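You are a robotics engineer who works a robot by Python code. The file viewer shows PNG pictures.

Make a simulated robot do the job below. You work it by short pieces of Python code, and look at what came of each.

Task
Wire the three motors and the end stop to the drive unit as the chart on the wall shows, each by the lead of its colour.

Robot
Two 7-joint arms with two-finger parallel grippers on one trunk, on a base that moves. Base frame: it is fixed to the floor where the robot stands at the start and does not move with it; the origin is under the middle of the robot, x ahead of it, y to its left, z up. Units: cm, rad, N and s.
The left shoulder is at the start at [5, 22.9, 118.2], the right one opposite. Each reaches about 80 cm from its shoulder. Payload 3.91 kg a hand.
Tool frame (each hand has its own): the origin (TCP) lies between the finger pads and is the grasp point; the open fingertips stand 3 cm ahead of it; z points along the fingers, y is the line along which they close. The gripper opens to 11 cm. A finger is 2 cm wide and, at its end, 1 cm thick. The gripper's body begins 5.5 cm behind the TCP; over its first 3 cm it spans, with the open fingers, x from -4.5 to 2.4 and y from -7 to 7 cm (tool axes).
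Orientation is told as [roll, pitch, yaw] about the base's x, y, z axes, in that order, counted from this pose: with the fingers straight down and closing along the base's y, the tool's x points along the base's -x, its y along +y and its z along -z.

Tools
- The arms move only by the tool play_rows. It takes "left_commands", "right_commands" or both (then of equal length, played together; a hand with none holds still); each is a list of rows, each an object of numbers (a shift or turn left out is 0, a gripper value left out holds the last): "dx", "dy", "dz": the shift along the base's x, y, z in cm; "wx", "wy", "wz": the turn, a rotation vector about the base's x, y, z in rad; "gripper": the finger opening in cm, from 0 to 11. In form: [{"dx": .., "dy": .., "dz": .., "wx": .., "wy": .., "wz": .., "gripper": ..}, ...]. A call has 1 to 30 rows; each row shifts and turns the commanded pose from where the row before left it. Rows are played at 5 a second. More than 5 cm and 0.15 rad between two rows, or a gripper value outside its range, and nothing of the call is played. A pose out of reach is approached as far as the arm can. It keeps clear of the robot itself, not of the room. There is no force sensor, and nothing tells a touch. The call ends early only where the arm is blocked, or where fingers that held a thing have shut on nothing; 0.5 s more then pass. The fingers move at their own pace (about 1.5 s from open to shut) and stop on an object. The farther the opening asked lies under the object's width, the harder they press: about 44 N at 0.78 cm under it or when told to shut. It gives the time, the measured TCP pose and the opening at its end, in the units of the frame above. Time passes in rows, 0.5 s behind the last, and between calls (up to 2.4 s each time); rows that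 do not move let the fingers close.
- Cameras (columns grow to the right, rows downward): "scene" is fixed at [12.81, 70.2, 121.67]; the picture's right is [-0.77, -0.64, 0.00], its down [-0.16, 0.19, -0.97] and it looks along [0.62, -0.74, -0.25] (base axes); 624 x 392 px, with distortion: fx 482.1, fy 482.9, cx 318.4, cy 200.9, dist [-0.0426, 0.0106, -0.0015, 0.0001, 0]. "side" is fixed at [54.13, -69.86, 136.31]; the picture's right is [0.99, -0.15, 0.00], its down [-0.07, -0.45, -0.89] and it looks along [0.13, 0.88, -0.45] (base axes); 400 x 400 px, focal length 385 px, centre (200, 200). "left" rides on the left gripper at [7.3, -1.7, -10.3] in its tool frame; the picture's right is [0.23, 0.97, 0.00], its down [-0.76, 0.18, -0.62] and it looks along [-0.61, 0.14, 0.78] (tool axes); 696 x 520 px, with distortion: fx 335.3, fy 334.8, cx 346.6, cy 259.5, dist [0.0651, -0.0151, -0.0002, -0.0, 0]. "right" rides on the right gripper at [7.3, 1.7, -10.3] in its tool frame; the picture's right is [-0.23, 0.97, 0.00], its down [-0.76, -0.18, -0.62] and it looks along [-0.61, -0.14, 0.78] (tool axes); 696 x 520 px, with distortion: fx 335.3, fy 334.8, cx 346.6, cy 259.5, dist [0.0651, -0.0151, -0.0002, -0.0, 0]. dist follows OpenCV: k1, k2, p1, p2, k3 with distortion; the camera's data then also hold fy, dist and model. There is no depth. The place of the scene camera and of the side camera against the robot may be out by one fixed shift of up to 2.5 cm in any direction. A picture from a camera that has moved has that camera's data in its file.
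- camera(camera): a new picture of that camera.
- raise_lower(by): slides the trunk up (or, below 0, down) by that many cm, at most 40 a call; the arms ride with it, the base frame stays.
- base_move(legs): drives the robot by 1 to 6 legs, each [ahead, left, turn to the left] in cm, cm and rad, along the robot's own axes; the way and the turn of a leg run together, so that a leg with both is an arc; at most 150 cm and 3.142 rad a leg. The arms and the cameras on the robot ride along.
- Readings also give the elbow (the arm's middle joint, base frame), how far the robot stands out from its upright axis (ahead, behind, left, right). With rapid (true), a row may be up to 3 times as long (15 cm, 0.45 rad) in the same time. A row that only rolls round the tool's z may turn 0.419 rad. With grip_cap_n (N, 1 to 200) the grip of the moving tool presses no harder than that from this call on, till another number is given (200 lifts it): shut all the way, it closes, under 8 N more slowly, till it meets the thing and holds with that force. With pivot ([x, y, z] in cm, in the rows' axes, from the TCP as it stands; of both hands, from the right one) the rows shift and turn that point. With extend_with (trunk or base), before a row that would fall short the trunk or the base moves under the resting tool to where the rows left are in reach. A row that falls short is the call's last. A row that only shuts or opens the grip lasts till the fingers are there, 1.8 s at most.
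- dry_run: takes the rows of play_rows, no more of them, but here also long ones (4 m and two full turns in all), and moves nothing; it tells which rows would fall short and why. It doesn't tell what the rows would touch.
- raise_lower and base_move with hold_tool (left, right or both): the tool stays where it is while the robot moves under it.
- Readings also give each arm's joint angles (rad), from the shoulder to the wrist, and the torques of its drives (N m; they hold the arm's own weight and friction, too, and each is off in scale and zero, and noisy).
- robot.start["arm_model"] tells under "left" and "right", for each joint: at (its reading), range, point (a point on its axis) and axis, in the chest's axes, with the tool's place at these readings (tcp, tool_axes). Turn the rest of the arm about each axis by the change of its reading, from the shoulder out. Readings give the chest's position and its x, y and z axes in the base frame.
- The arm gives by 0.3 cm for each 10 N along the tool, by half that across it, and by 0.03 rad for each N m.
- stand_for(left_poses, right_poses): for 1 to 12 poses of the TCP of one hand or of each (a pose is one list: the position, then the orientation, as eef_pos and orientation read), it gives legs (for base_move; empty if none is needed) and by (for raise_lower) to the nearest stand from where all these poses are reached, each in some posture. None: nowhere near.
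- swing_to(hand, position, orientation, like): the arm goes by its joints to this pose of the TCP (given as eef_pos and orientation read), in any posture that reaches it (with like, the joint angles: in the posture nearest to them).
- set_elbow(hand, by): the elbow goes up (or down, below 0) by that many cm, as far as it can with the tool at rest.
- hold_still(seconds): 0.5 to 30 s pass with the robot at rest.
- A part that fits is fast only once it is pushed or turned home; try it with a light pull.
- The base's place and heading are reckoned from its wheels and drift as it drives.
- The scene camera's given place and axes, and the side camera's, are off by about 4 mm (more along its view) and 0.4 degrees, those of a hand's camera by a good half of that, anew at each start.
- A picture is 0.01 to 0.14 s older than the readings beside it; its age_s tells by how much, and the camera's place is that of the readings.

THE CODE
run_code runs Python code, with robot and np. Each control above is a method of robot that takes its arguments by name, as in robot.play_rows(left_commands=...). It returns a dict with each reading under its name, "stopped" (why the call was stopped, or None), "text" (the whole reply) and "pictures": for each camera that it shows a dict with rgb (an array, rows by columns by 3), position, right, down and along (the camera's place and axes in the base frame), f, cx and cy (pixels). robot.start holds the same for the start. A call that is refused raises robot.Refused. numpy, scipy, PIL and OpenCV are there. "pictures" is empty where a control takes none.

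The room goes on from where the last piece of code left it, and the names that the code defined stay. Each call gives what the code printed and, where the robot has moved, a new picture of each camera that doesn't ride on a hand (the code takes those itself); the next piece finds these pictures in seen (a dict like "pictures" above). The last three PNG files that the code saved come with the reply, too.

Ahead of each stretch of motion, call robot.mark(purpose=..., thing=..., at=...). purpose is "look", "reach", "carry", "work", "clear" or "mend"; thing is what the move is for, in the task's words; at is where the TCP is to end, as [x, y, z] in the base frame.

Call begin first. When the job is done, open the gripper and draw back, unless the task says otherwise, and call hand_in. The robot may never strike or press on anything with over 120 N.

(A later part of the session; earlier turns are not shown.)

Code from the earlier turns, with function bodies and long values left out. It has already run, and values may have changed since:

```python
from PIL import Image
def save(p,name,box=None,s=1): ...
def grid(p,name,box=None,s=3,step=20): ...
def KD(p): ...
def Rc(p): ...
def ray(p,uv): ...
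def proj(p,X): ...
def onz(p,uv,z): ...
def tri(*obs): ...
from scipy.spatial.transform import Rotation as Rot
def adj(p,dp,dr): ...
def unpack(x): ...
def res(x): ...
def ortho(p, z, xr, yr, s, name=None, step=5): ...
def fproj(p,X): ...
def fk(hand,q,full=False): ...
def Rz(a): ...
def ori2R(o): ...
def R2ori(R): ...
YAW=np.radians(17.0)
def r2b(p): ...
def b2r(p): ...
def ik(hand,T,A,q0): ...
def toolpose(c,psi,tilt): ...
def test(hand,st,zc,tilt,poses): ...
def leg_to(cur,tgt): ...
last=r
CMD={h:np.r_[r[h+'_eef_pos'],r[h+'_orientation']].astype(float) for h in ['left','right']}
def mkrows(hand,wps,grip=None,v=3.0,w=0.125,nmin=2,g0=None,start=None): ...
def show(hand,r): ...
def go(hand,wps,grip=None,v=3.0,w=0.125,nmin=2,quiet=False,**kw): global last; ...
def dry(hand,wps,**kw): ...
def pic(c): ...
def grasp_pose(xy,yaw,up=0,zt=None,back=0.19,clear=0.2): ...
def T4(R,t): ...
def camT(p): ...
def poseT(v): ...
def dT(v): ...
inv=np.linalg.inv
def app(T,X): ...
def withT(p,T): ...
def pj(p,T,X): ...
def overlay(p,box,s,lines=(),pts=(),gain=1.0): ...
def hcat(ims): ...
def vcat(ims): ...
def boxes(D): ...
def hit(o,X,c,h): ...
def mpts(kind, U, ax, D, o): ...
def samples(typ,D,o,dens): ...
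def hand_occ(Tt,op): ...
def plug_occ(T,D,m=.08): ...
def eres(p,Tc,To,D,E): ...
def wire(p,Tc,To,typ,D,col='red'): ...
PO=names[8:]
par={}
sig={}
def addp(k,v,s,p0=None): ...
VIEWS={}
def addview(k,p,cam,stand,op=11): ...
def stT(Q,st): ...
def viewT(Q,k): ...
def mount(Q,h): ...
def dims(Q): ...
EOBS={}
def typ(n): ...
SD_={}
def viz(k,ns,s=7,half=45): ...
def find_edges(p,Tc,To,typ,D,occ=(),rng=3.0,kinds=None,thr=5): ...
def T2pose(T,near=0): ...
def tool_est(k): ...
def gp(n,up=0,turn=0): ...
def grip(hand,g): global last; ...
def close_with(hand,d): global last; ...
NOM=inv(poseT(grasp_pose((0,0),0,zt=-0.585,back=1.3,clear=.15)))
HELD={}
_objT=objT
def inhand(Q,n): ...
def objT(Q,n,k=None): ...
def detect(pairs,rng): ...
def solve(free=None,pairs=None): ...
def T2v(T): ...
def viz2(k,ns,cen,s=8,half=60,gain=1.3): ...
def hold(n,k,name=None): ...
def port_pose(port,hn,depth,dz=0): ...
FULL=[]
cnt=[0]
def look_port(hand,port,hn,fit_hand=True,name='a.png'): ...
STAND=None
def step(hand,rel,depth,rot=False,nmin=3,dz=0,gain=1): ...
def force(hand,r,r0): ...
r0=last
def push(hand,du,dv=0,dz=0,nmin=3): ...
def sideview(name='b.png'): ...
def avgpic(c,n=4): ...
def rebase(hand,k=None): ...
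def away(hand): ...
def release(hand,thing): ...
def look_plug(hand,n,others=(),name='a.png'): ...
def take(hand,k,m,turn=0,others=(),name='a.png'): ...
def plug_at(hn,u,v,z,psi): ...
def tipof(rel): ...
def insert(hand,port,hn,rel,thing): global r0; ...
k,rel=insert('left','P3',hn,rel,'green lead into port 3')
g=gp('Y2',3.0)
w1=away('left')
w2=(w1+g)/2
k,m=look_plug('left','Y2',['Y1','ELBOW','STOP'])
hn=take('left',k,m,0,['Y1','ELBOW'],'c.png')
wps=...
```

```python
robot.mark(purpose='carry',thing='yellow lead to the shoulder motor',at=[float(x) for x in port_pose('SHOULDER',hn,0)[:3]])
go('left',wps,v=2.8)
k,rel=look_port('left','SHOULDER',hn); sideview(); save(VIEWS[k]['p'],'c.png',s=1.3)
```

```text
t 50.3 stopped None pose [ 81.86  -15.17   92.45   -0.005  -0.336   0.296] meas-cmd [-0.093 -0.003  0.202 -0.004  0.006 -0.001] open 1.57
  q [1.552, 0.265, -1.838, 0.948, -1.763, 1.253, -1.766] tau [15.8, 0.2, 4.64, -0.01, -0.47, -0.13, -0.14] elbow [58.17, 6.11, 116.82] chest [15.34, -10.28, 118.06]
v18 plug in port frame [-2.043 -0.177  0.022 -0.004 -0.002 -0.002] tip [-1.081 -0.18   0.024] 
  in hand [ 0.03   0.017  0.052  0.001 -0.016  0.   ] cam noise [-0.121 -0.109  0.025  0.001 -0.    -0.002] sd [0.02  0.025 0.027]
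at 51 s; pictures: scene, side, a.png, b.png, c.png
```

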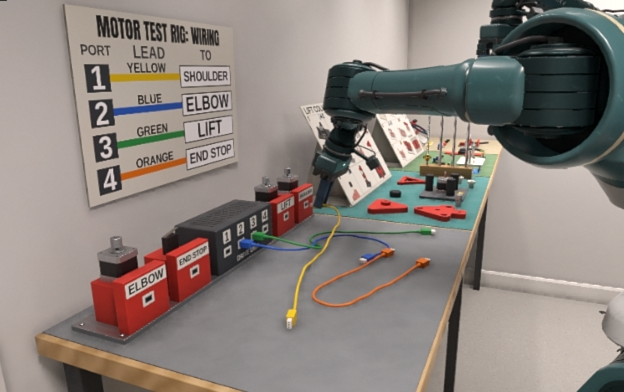

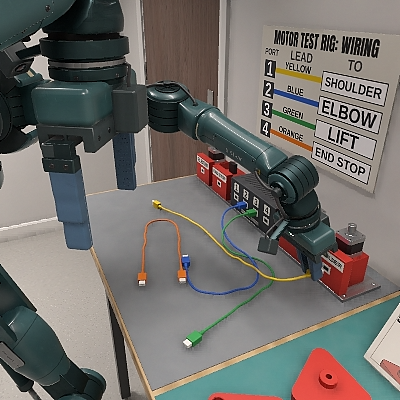

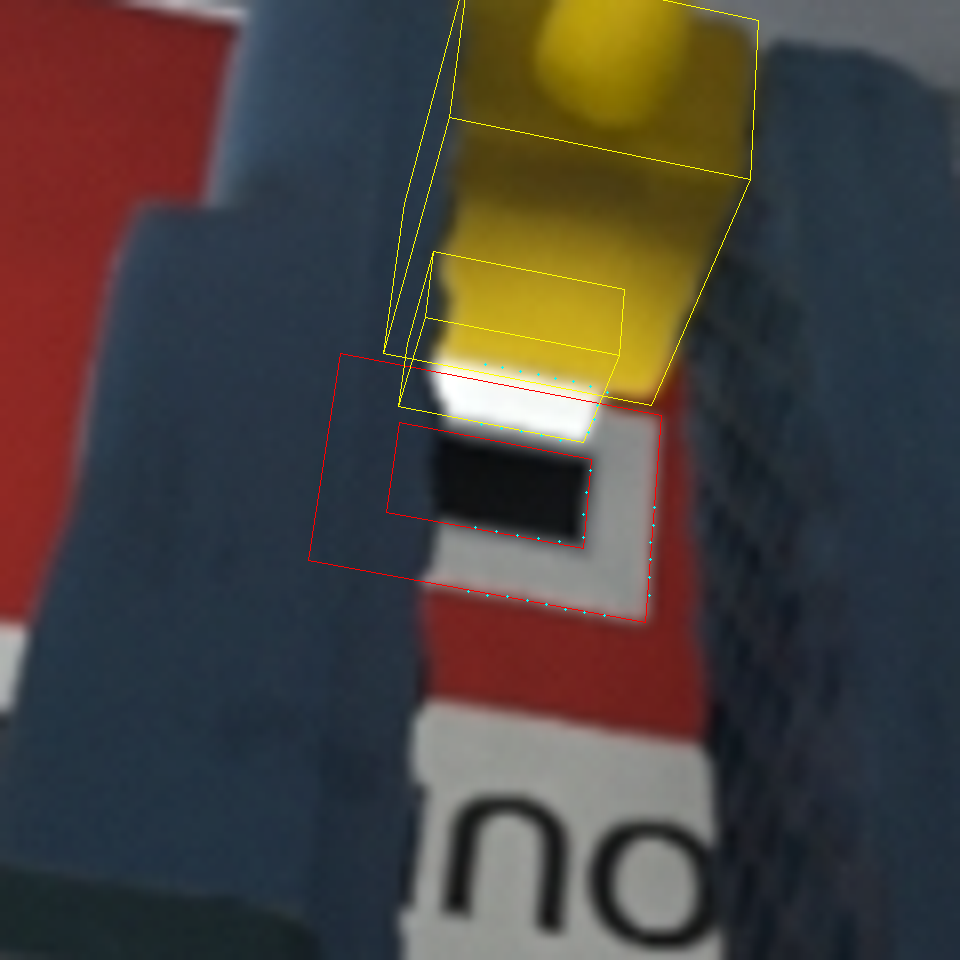

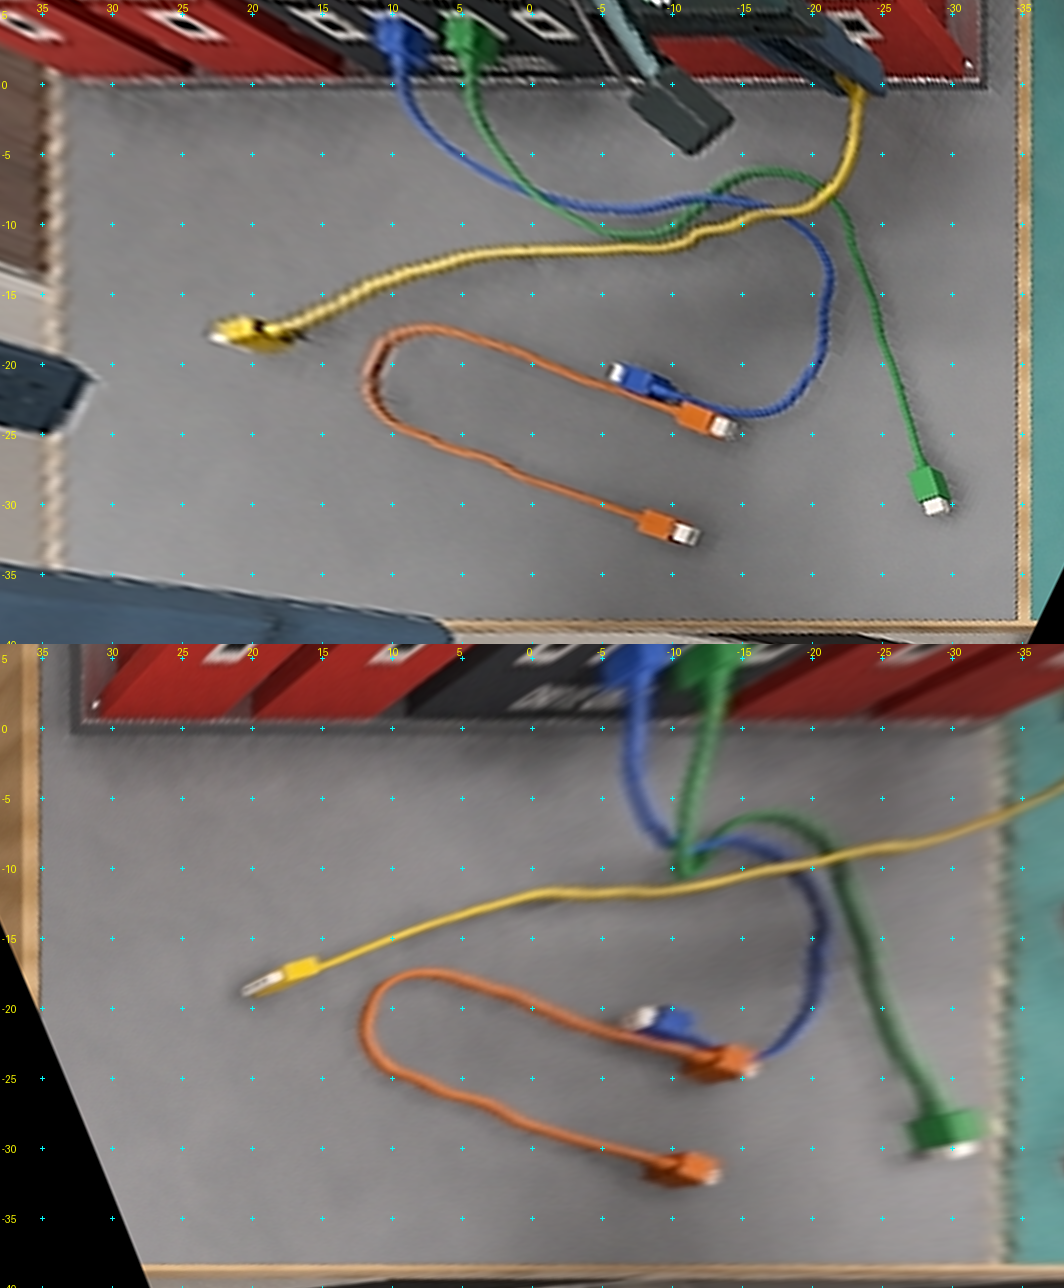

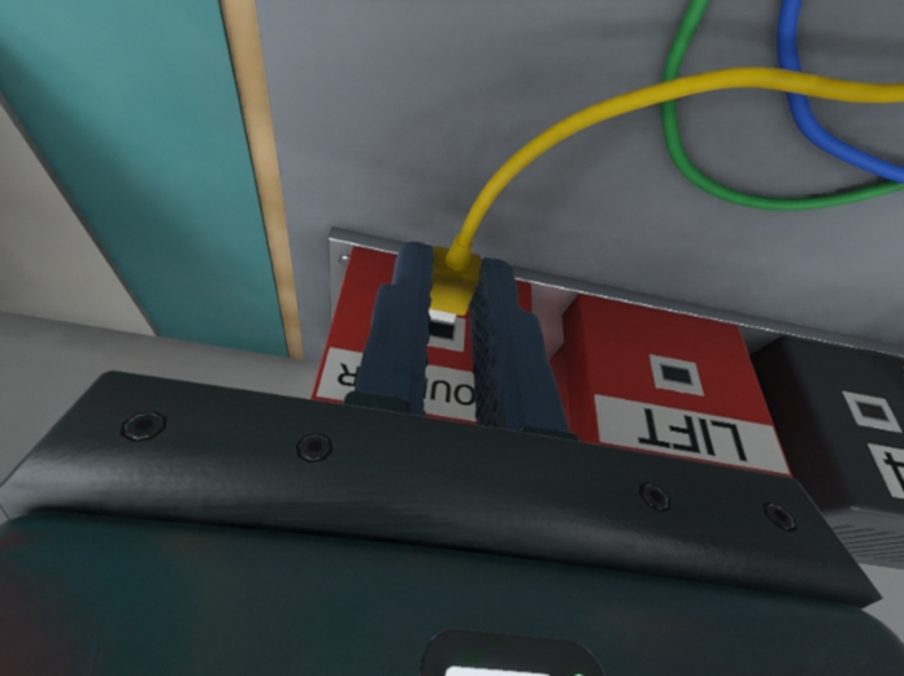

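```python
def hold(n,k,name=None):
    h=VIEWS[k]['cam']; name=name or 'H'+n; HELD[name]=h
    v=T2v(inv(NOM)@inv(poseT(tool_est(k)))@objT(par,n)); print('in hand from table',v)
    v[[1,3,5]]=0; addp(name,v,[.2,.05,.06,.004,.004,.004]); VIEWS[k]['held']=name
    for rng in [5,2]: detect([(k,name)],rng); solve([name],[(k,name)])
    print('in hand fitted',par[name],SD_[name]); return name
sig[hn][3:]=.004; solve([hn],[(k,hn)]); rel=inv(objT(par,'SHOULDER'))@objT(par,hn,k)
k,rel=insert('left','SHOULDER',hn,rel,'yellow lead into the shoulder motor')
sd,sc=avgpic('side'),avgpic('scene')
hcat([overlay(sd,(140,185,185,230),15),overlay(sc,(268,292,313,337),15)]).save('b.png')
```

```text
t 51.3 stopped None pose [ 82.73  -14.87   92.49    0.001  -0.349   0.301] meas-cmd [ 0.121 -0.071  0.302 -0.002  0.004  0.002] open 1.57
  q [1.546, 0.251, -1.841, 0.908, -1.766, 1.25, -1.784] tau [15.35, -0.4, 4.72, -0.79, -0.36, -0.05, -0.17] elbow [57.83, 6.2, 116.94] chest [15.34, -10.3, 118.06]
v19 plug in port frame [-1.226 -0.004 -0.047  0.002 -0.002  0.009] tip [-0.265  0.004 -0.045] 
  in hand [ 0.016  0.016  0.058  0.    -0.003  0.   ] cam noise [-0.038 -0.134 -0.078  0.002  0.001 -0.003] sd [0.021 0.024 0.03 ]
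t 52.3 stopped None pose [ 83.17  -14.73   92.43   -0.001  -0.346   0.302] meas-cmd [-0.23  -0.169  0.21  -0.004  0.007  0.003] open 1.57
  q [1.541, 0.244, -1.836, 0.871, -1.759, 1.243, -1.815] tau [17.15, 2.24, 3.78, -2.15, -1.4, -0.55, -0.17] elbow [57.95, 5.45, 116.69] chest [15.32, -10.18, 118.14]
force [ 6.006 -0.4   -0.229]
v20 plug in port frame [-0.7   -0.075  0.07   0.001 -0.002  0.002] tip [ 0.261 -0.073  0.072] 
  in hand [ 0.016  0.016  0.058  0.    -0.003  0.   ] cam noise [-0.082 -0.032 -0.043  0.     0.001  0.001] sd [0.024 0.024 0.042]
t 53.3 stopped None pose [ 83.82  -14.46   92.52    0.004  -0.333   0.295] meas-cmd [-0.823 -0.279  0.3    0.001  0.02  -0.004] open 1.57
  q [1.531, 0.223, -1.824, 0.798, -1.737, 1.244, -1.876] tau [19.38, 4.91, 3.4, -6.14, -3.34, -1.91, -0.12] elbow [57.69, 5.14, 116.74] chest [15.03, -10.21, 118.16]
force [18.15  -3.588 -1.464]
v21 plug in port frame [-0.069 -0.076  0.049  0.003  0.015  0.   ] tip [ 0.892 -0.075  0.034] 
  in hand [ 0.016  0.016  0.058  0.    -0.003  0.   ] cam noise [ 0.04  -0.044  0.053  0.001 -0.001 -0.001] sd [0.025 0.023 0.043]
t 54.3 stopped None pose [ 83.79  -14.48   92.49   -0.006  -0.358   0.3  ] meas-cmd [ 0.332  0.063  0.27  -0.009 -0.005  0.001] open 1.57
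  q [1.541, 0.251, -1.838, 0.873, -1.77, 1.229, -1.817] tau [14.71, 0.76, 3.53, -0.3, 0.01, 0.92, -0.06] elbow [57.76, 5.89, 117.03] chest [15.46, -10.35, 118.31]
pull force [-2.904  4.27   0.435]
v22 plug in port frame [-0.07  -0.037  0.043 -0.008 -0.012 -0.002] tip [ 0.891 -0.039  0.055] 
  in hand [ 0.016  0.016  0.058  0.    -0.003  0.   ] cam noise [-0.184 -0.029  0.019  0.    -0.001 -0.001] sd [0.026 0.023 0.044]
DEPTH pressed -0.069 pulled -0.070
at 55 s; pictures: scene, side, a.png, b.png
```

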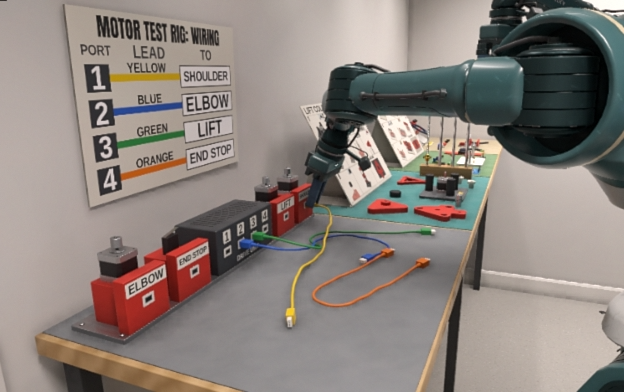

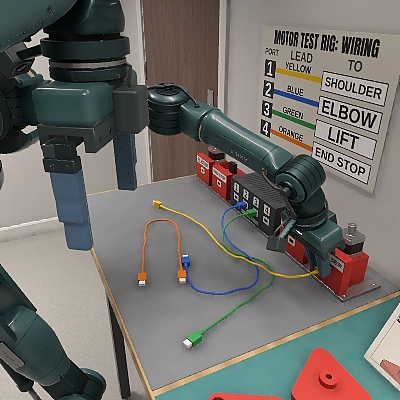

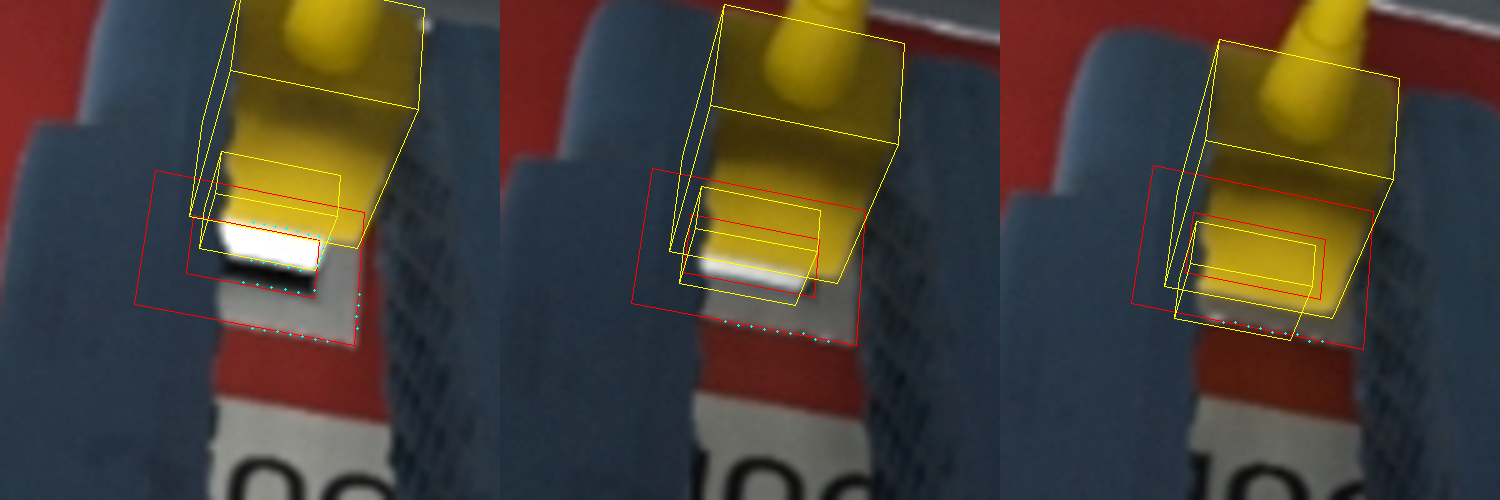

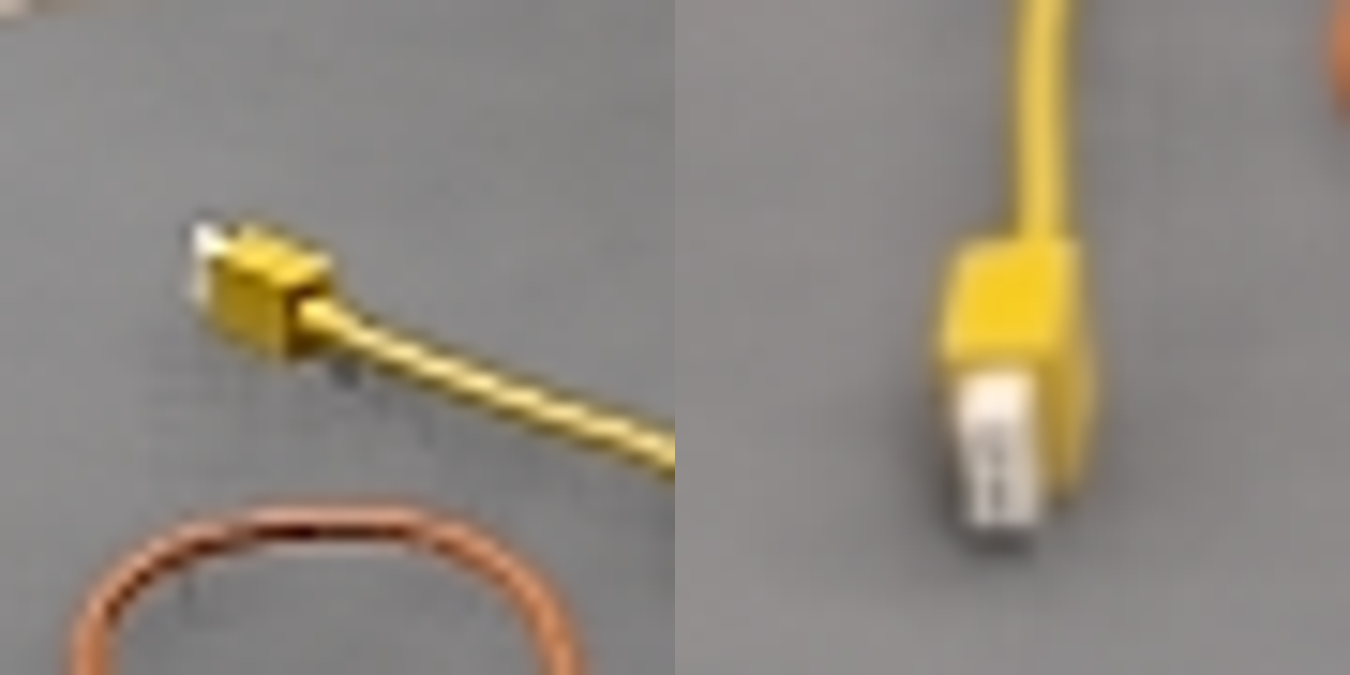

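```python
def objT(Q,n,k=None):
    if n in HELD: return viewT(Q,k)@inv(mount(Q,HELD[n]))@inhand(Q,n)
    if n not in PO and len(Q[n])==4:
        g=Q[n]; d=Q['dim']; return T4(Rz(g[2])@Rot.from_rotvec([g[3],0,0]).as_matrix(),[g[0],g[1],Q['zt'][0]+(abs(np.cos(g[3]))*d[2]+abs(np.sin(g[3]))*d[1])/2])
    return _objT(Q,n)
def fixed_fit(n,init,name='b.png'):
    cnt[0]+=1; ks=[]
    for c in ['side','scene']: kk='v%d%s'%(cnt[0],c); addview(kk,avgpic(c),c,None); ks.append(kk)
    m=n+'_f%d'%cnt[0]; addp(m,init,[1,1,.3,.1][:len(init)]); pp=[(kk,m) for kk in ks]
    for rng in [3,3,2,2]: detect(pp,rng); solve([m],pp)
    print(m,par[m],SD_[m],'rig',b2r(np.r_[par[m][:2],0]),np.degrees(par[m][2]-YAW))
    hcat([viz2(kk,[m],m,14,22,1) for kk in ks]).save(name); return m
X,e=tri((withT(sd,viewT(par,'0side')),(154.6,202.6)),(withT(sc,viewT(par,'0scene')),(289.2,319.7))); print(X,e)
m=fixed_fit('Y1',[X[0],X[1],YAW+np.radians(108),-1.52])
```

```text
[54.95 25.35 86.08] [0.04, 0.04]
Y1_f23 [55.078 25.244  2.2   -1.446] [0.045 0.056 0.022 0.035] rig [-18.358  19.483   0.   ] 109.07453144694922
at 55 s; pictures: b.png
```

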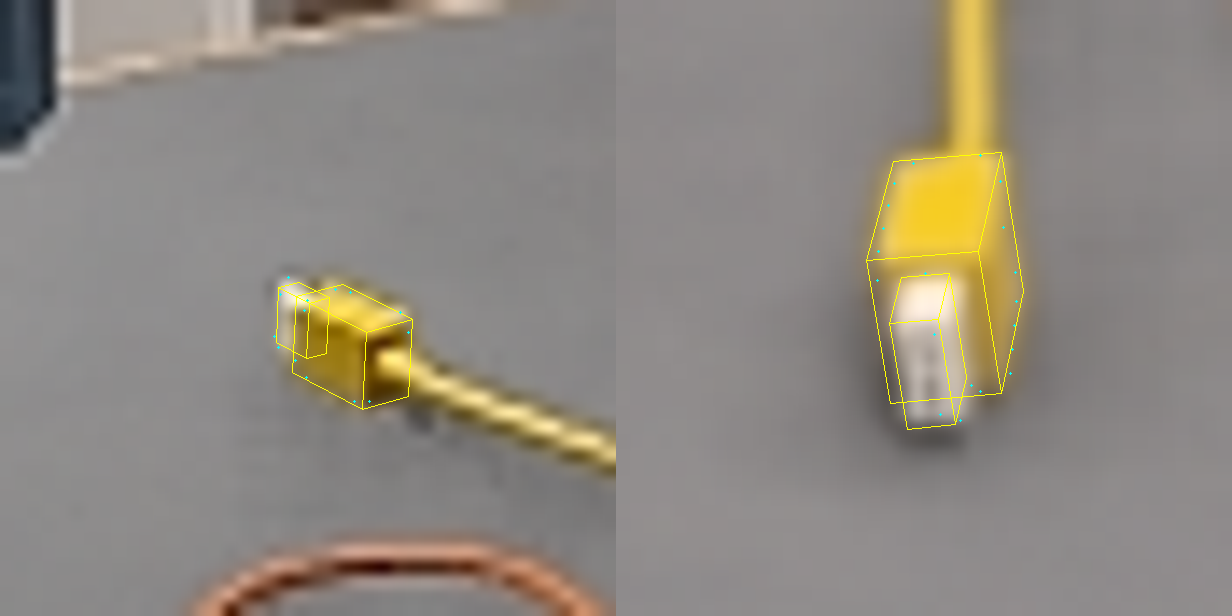

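```python
FULL.append('SHOULDER')
release('left','yellow lead')
def shifted(g,fwd,left,up=0):
    g=g.copy(); g[:3]+=Rz(g[5])@[fwd,left,up]; return g
g=shifted(gp(m,3.0),0.6,-0.7); w1=away('left'); w2=(w1+g)/2; w2[2]=97; w2[:3]+=Rz(YAW)@[-2,0,0]
dry('left',[w1,w2,g])
robot.mark(purpose='reach',thing='yellow lead',at=[float(x) for x in g[:3]-[0,0,2]])
go('left',[w1,w2,g],w=.135,v=3)
def look_plug(hand,n,others=(),name='a.png',init=None):
    cnt[0]+=1; k='v%d'%cnt[0]; p=pic(hand); addview(k,p,hand,STAND,last[hand+'_opening']); VIEWS[k]['full']=list(FULL)
    init=par[n] if init is None else np.array(init)
    m=n.split('_')[0]+'_'+k; addp(m,init,[1,1,.2,.1][:len(init)])
    pp=[(k,m)]+[(k,o) for o in others]
    for rng in [8,8,5,3,2]: detect(pp,rng); solve(([m] if rng>3 and not others else ['n_'+k,m]),pp)
    hcat([viz2(k,[m],m,6,60),Image.fromarray(p['rgb'])]).save(name)
    print(k,m,par[m],'moved',par[m]-init,'rms',eres(p,viewT(par,k),objT(par,m),dims(par),EOBS[k,m]).std(),'tool-cmd',tool_est(k)-CMD[hand])
    return k,m
k,m=look_plug('left',m)
def check_ports(ns,name='b.png'):
    rows=[]
    for c in ['side','scene']:
        p=avgpic(c); Tc=viewT(par,'0'+c); ims=[]
        for n in ns:
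            To=objT(par,n); cc=pj(p,Tc,app(To,[-.8,0,0]))[0]; ims.append(overlay(p,(cc[0]-15,cc[1]-13,cc[0]+15,cc[1]+13),12,wire(p,Tc,To,'plug',dims(par),'cyan')[:9]))
        rows.append(hcat(ims))
    vcat(rows).save(name)
check_ports(FULL)
```

```text
t 55.5 stopped None pose [ 83.59  -14.36   92.42    0.     -0.356   0.294] meas-cmd [ 0.132  0.183  0.2   -0.003 -0.003 -0.005] open 3.36
  q [1.541, 0.25, -1.84, 0.873, -1.766, 1.237, -1.82] tau [15.81, -0.37, 4.47, -0.94, -0.24, 0.07, -0.09] elbow [58.07, 5.93, 116.42] chest [15.3, -10.25, 118.13]
20 rows
every row is in reach
t 59.9 stopped None pose [56.86  24.26  91.79  -0.004 -0.346  2.204] meas-cmd [ 0.2   -0.002  0.369 -0.004  0.003  0.004] open 3.36
  q [1.684, 1.553, -1.977, 2.03, -1.747, 1.651, -0.122] tau [4.83, -0.99, 5.57, 0.34, -0.06, 0.46, -0.08] elbow [39.63, 38.83, 117.65] chest [15.36, -10.12, 118.16]
v24 Y1_v24 [55.002 25.105  2.249 -1.601] moved [-0.076 -0.139  0.049 -0.154] rms 0.43483821131638445 tool-cmd [ 0.255 -0.059  0.163 -0.004  0.004  0.003]
at 60 s; pictures: scene, side, a.png, b.png
```

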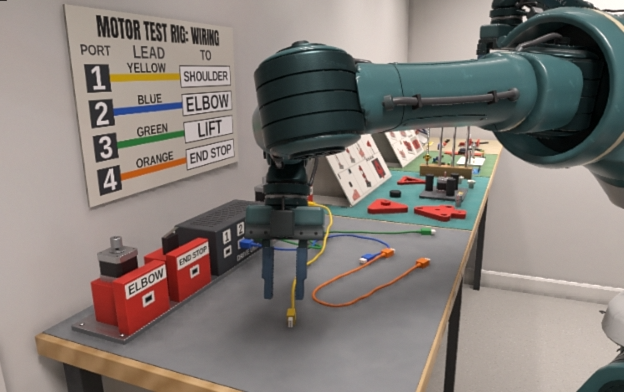

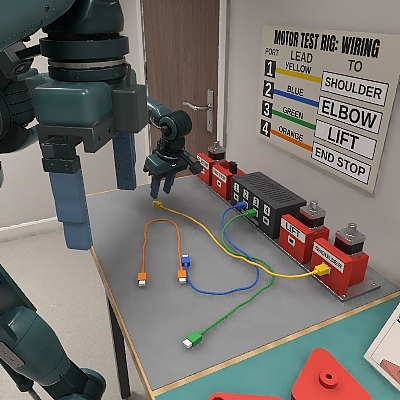

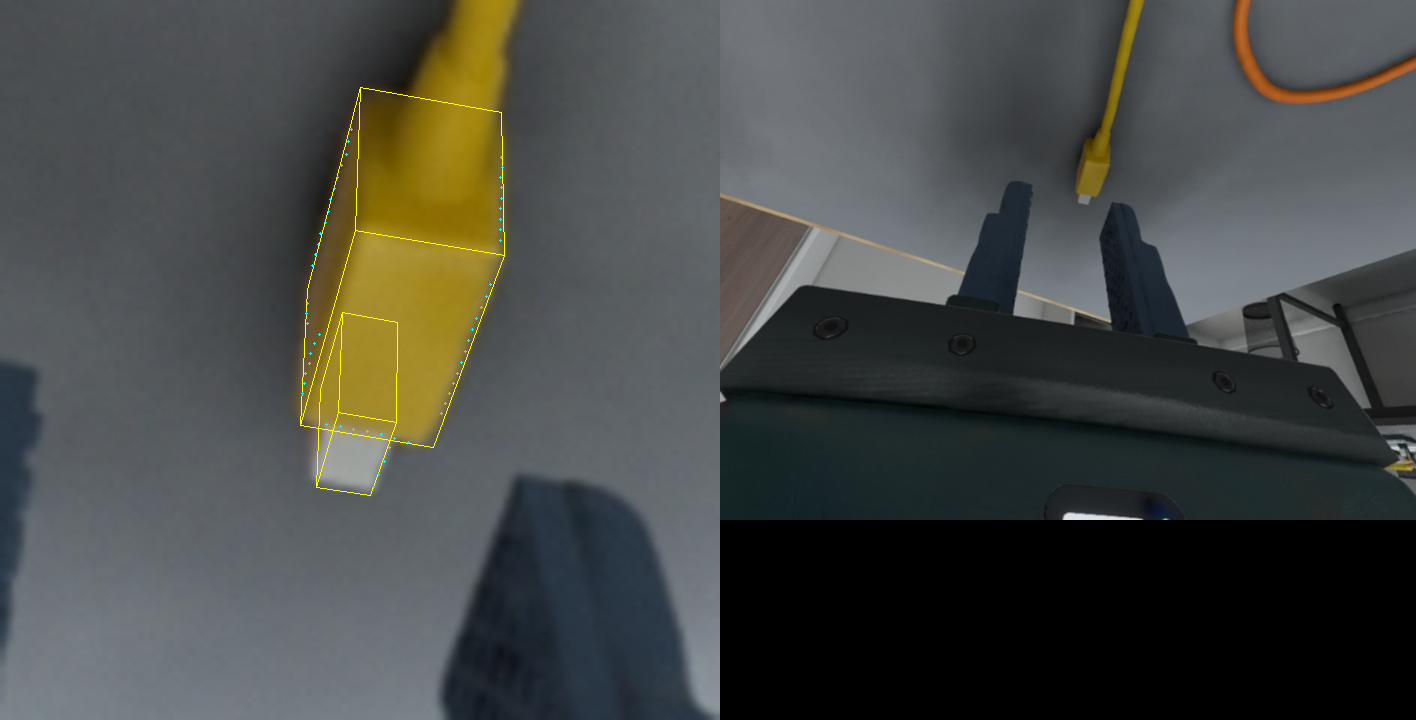

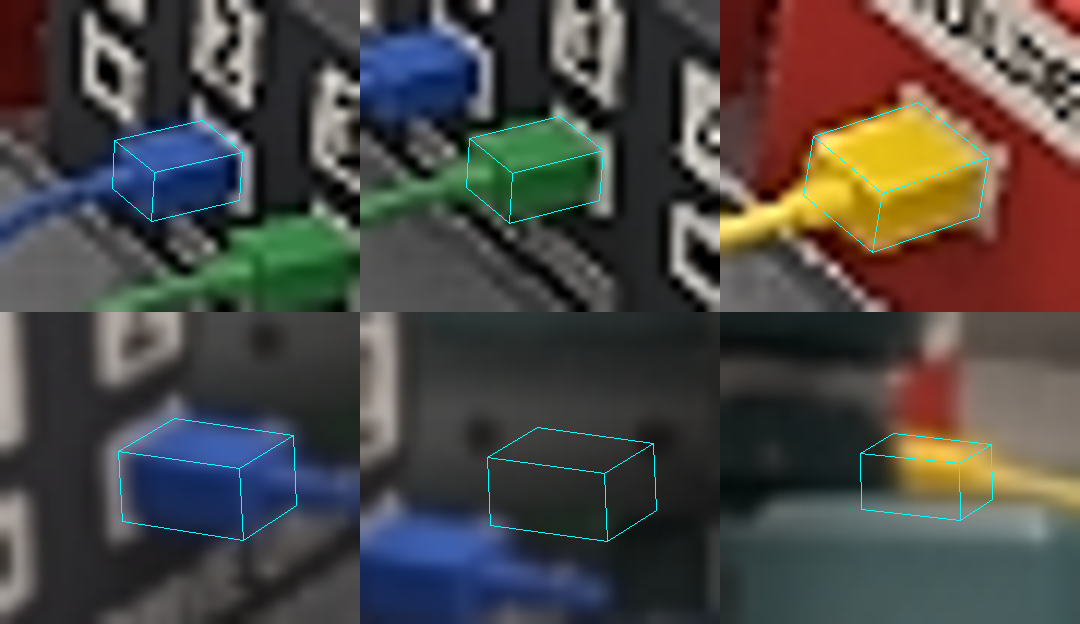

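```python
CMD['left'][:3]+=.8*(tool_est(k)-CMD['left'])[:3]
g0=gp(m)
wps=[shifted(g0,.7,l,u) for l,u in [(-.72,1.6),(-.82,1.0),(-1.12,.97),(-1.57,1.28),(-2.13,1.43),(-2.45,1.45)]]
robot.mark(purpose='mend',thing='yellow lead, plug rolled on its side',at=[float(x) for x in wps[-1][:3]])
go('left',wps,v=.42)
ini=np.r_[par[m][:2]+Rz(par[m][2])[:2,:2]@[0,-1.4],par[m][2]]
k,m=look_plug('left',m,init=ini)
```

```text
t 62.5 stopped None pose [57.8   25.47  90.08  -0.003 -0.347  2.251] meas-cmd [-0.13   0.094  0.209 -0.003  0.002  0.002] open 3.36
  q [1.641, 1.538, -1.986, 1.95, -1.752, 1.592, -0.131] tau [5.2, -0.49, 5.49, 0.65, -0.14, 0.47, -0.12] elbow [40.05, 38.65, 117.55] chest [15.37, -10.13, 118.15]
v25 Y1_v25 [56.557 25.585  2.262] moved [ 0.465 -0.398  0.013] rms 0.9268665940590518 tool-cmd [-0.114  0.091 -0.395 -0.003  0.005  0.001]
at 63 s; pictures: scene, side, a.png
```

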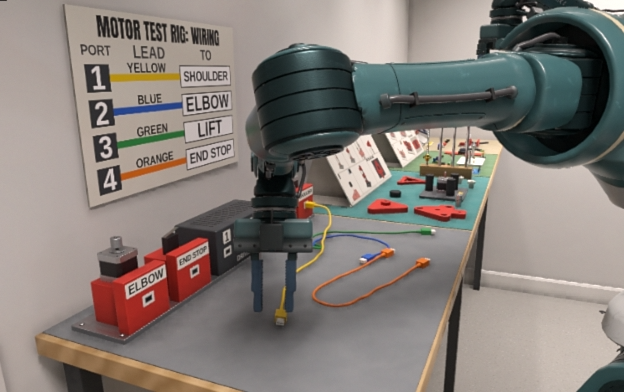

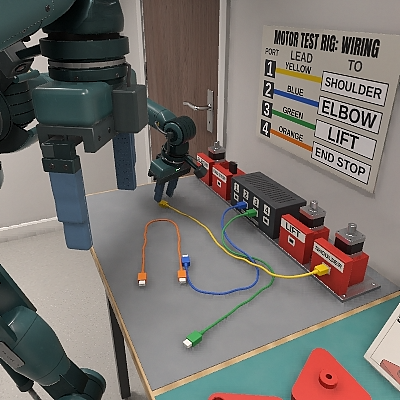

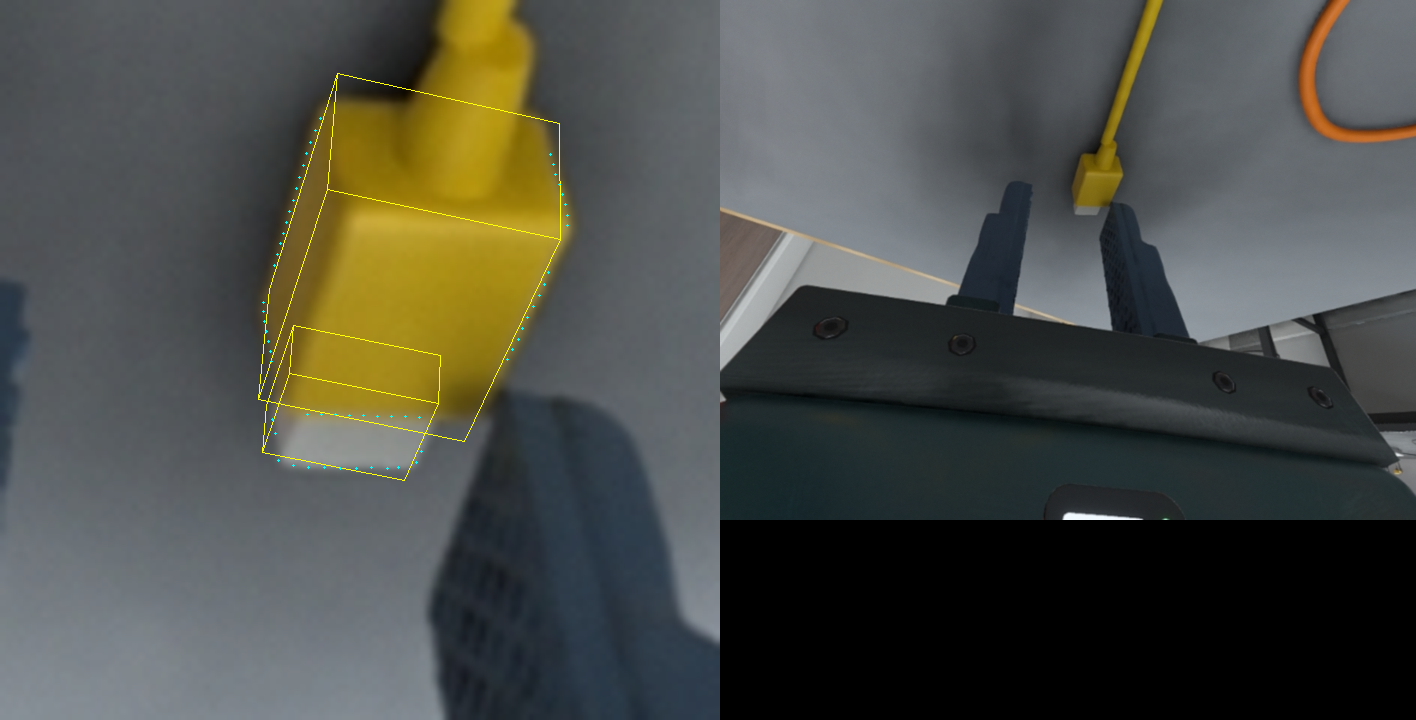

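```python
k,m=look_plug('left',m,init=np.r_[ini,-.3])
mf=fixed_fit('Y1',par[m])
```

```text
v26 Y1_v26 [56.516 25.662  2.265 -0.194] moved [ 0.424 -0.321  0.016  0.106] rms 0.26551685361140964 tool-cmd [-0.12   0.103 -0.131 -0.004  0.003  0.001]
Y1_f27 [56.403 25.806  2.314 -0.169] [0.054 0.059 0.024 0.039] rig [-16.926  19.633   0.   ] 115.55613671362495
at 63 s; pictures: a.png, b.png
```

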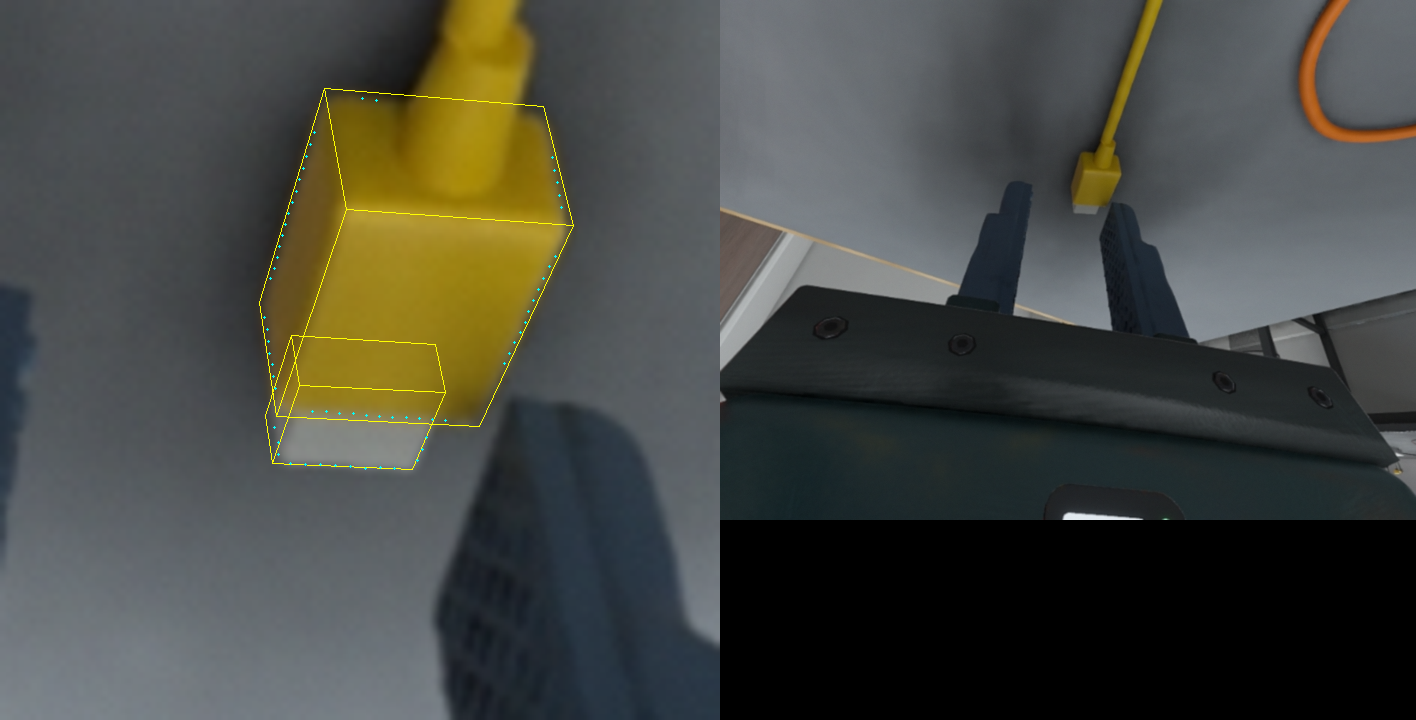

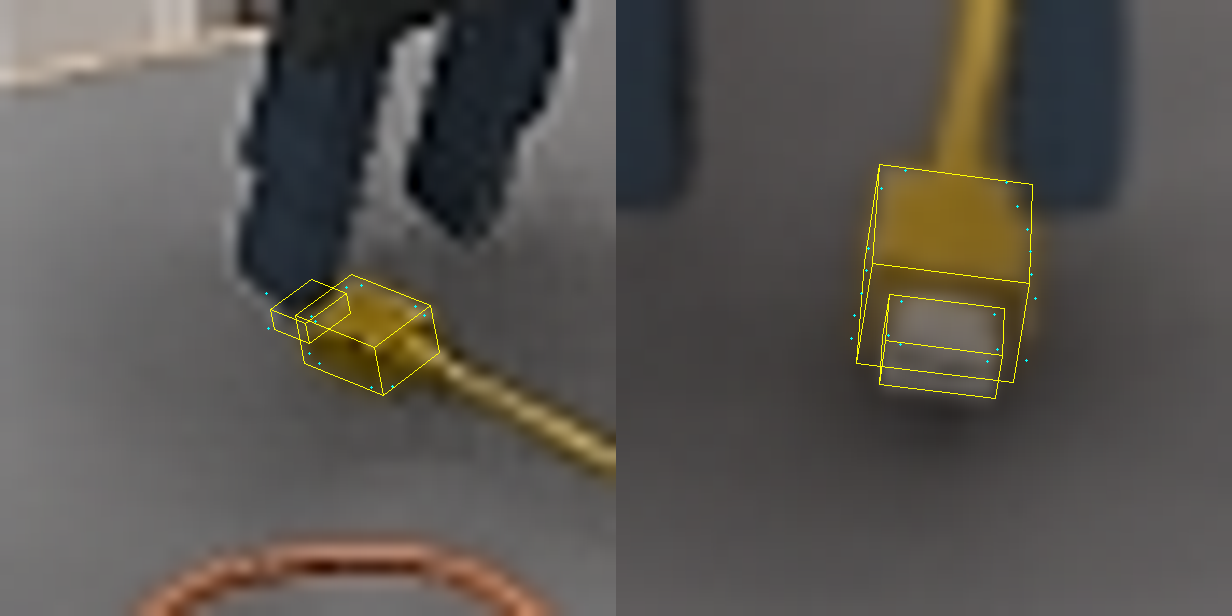

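```python
fx=[(kk,m) for kk,n in list(EOBS) if n==mf]; sig['n_'+k][:3]=.03
for rng in [2,2]: detect(fx+[(k,m)],rng); solve([m,'n_'+k],fx+[(k,m)])
print(par[m],tool_est(k)-CMD['left'])
CMD['left'][:3]+=.7*(tool_est(k)-CMD['left'])[:3]
def gpr(m,up=0): return T2pose(objT(par,m)@T4(np.eye(3),[0,0,up])@inv(NOM),par[m][2])
g=gpr(m,.17); w1=gpr(m,1.35); print(g,w1,CMD['left'])
robot.mark(purpose='reach',thing='yellow lead',at=[float(x) for x in g[:3]])
go('left',[w1,g],v=.55,grip=2.8)
k2,m2=look_plug('left',m)
print(T2v(inv(NOM)@inv(poseT(tool_est(k2)))@objT(par,m2)))
```

```text
[56.522 25.704  2.266 -0.195] [-0.1    0.129 -0.109 -0.004  0.003  0.001]
[57.58  23.558 88.675 -0.207 -0.342  2.336] [57.405 23.411 89.832 -0.207 -0.342  2.336] [57.86  25.467 89.794  0.    -0.349  2.249]
t 64.2 stopped None pose [57.36  23.5   88.88  -0.21  -0.34   2.337] meas-cmd [-0.22  -0.058  0.205 -0.003  0.002  0.001] open 2.78
  q [1.588, 1.492, -2.007, 2.082, -1.944, 1.573, 0.138] tau [4.98, -0.37, 4.65, 1.24, -0.26, 0.3, -0.11] elbow [41.16, 37.97, 117.28] chest [15.37, -10.13, 118.15]
v28 Y1_v28 [56.738 25.628  2.262 -0.029] moved [ 0.216 -0.076 -0.004  0.166] rms 0.26337090780825057 tool-cmd [-0.136 -0.009 -0.123 -0.005  0.001  0.001]
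[-0.275 -0.21  -0.214  0.17  -0.    -0.003]
at 64 s; pictures: scene, side, a.png
```

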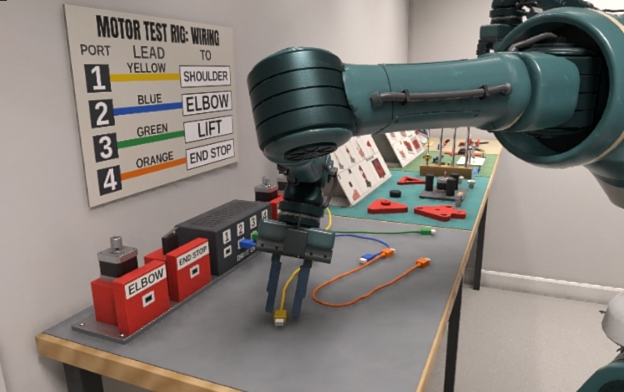

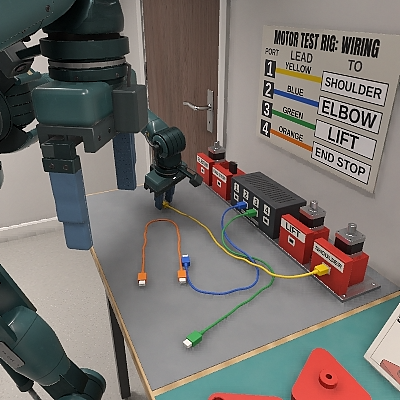

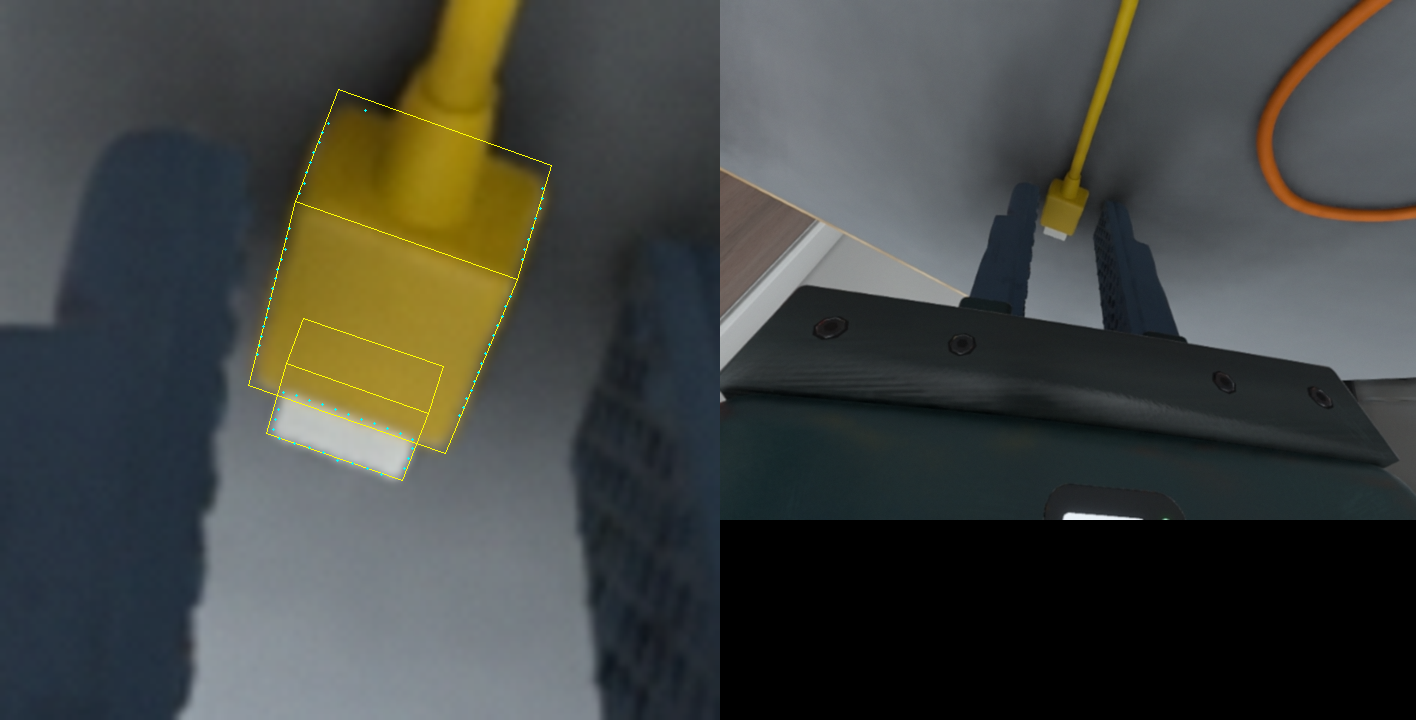

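```python
k,m=look_plug('left',m2,init=par[m2][:3])
hn=take('left',k,m,0,[],'c.png')
wps=[plug_at(hn,*a) for a in [(-16,18.7,88.3,103),(-11,13,90.7,58),(-5.8,7.8,90.3,12)]]+[port_pose('P1',hn,-2.0)]
robot.mark(purpose='carry',thing='yellow lead to port 1',at=[float(x) for x in port_pose('P1',hn,0)[:3]])
go('left',wps,w=.125,v=2.2)
k,rel=look_port('left','P1',hn); sideview();
```

```text
v29 Y1_v29 [56.715 25.633  2.266] moved [-0.022  0.005  0.004] rms 0.2773683266374362 tool-cmd [-0.135 -0.011 -0.132 -0.004  0.001  0.001]
t 65.3 stopped None pose [58.13  23.8   88.83  -0.004 -0.352  2.267] meas-cmd [-0.075 -0.047  0.409 -0.004 -0.003  0.001] open 2.78
  q [1.588, 1.471, -1.979, 1.934, -1.742, 1.555, -0.065] tau [5.45, -0.44, 4.83, 0.68, -0.07, 0.26, -0.19] elbow [41.54, 37.8, 117.52] chest [15.36, -10.13, 118.15]
tool-goal (plug axes) [-0.353 -0.002  0.147] [-0.004 -0.     0.   ]
t 65.8 stopped None pose [58.13  23.8   88.83  -0.004 -0.352  2.267] meas-cmd [-0.075 -0.047  0.409 -0.004 -0.003  0.001] open 1.58
  q [1.588, 1.471, -1.979, 1.932, -1.74, 1.555, -0.065] tau [5.84, -0.5, 4.9, 0.89, -0.15, 0.4, -0.12] elbow [41.54, 37.8, 117.52] chest [15.37, -10.13, 118.16]
in hand from table [ 0.353  0.014 -0.155  0.003  0.     0.001]
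in hand fitted [ 0.346  0.012 -0.122  0.    -0.001 -0.   ] [0.069 0.02  0.049 0.004 0.004 0.004]
t 69.6 stopped None pose [71.65  17.58  92.61  -0.005 -0.346  0.301] meas-cmd [-0.005  0.207  0.194 -0.005  0.002  0.004] open 1.58
  q [1.719, 1.356, -1.997, 1.869, -1.963, 1.161, -1.892] tau [7.26, -1.24, 6.14, 1.13, -0.46, -0.01, -0.08] elbow [44.49, 35.78, 118.94] chest [15.36, -10.28, 118.42]
v32 plug in port frame [-1.911  0.116  0.005 -0.004  0.002  0.004] tip [-0.949  0.12   0.003] 
  in hand [ 0.339  0.031 -0.124  0.    -0.002  0.   ] cam noise [-0.044 -0.129  0.118  0.001  0.001 -0.001] sd [0.014 0.024 0.006]
at 70 s; pictures: scene, side, c.png, a.png, b.png
```

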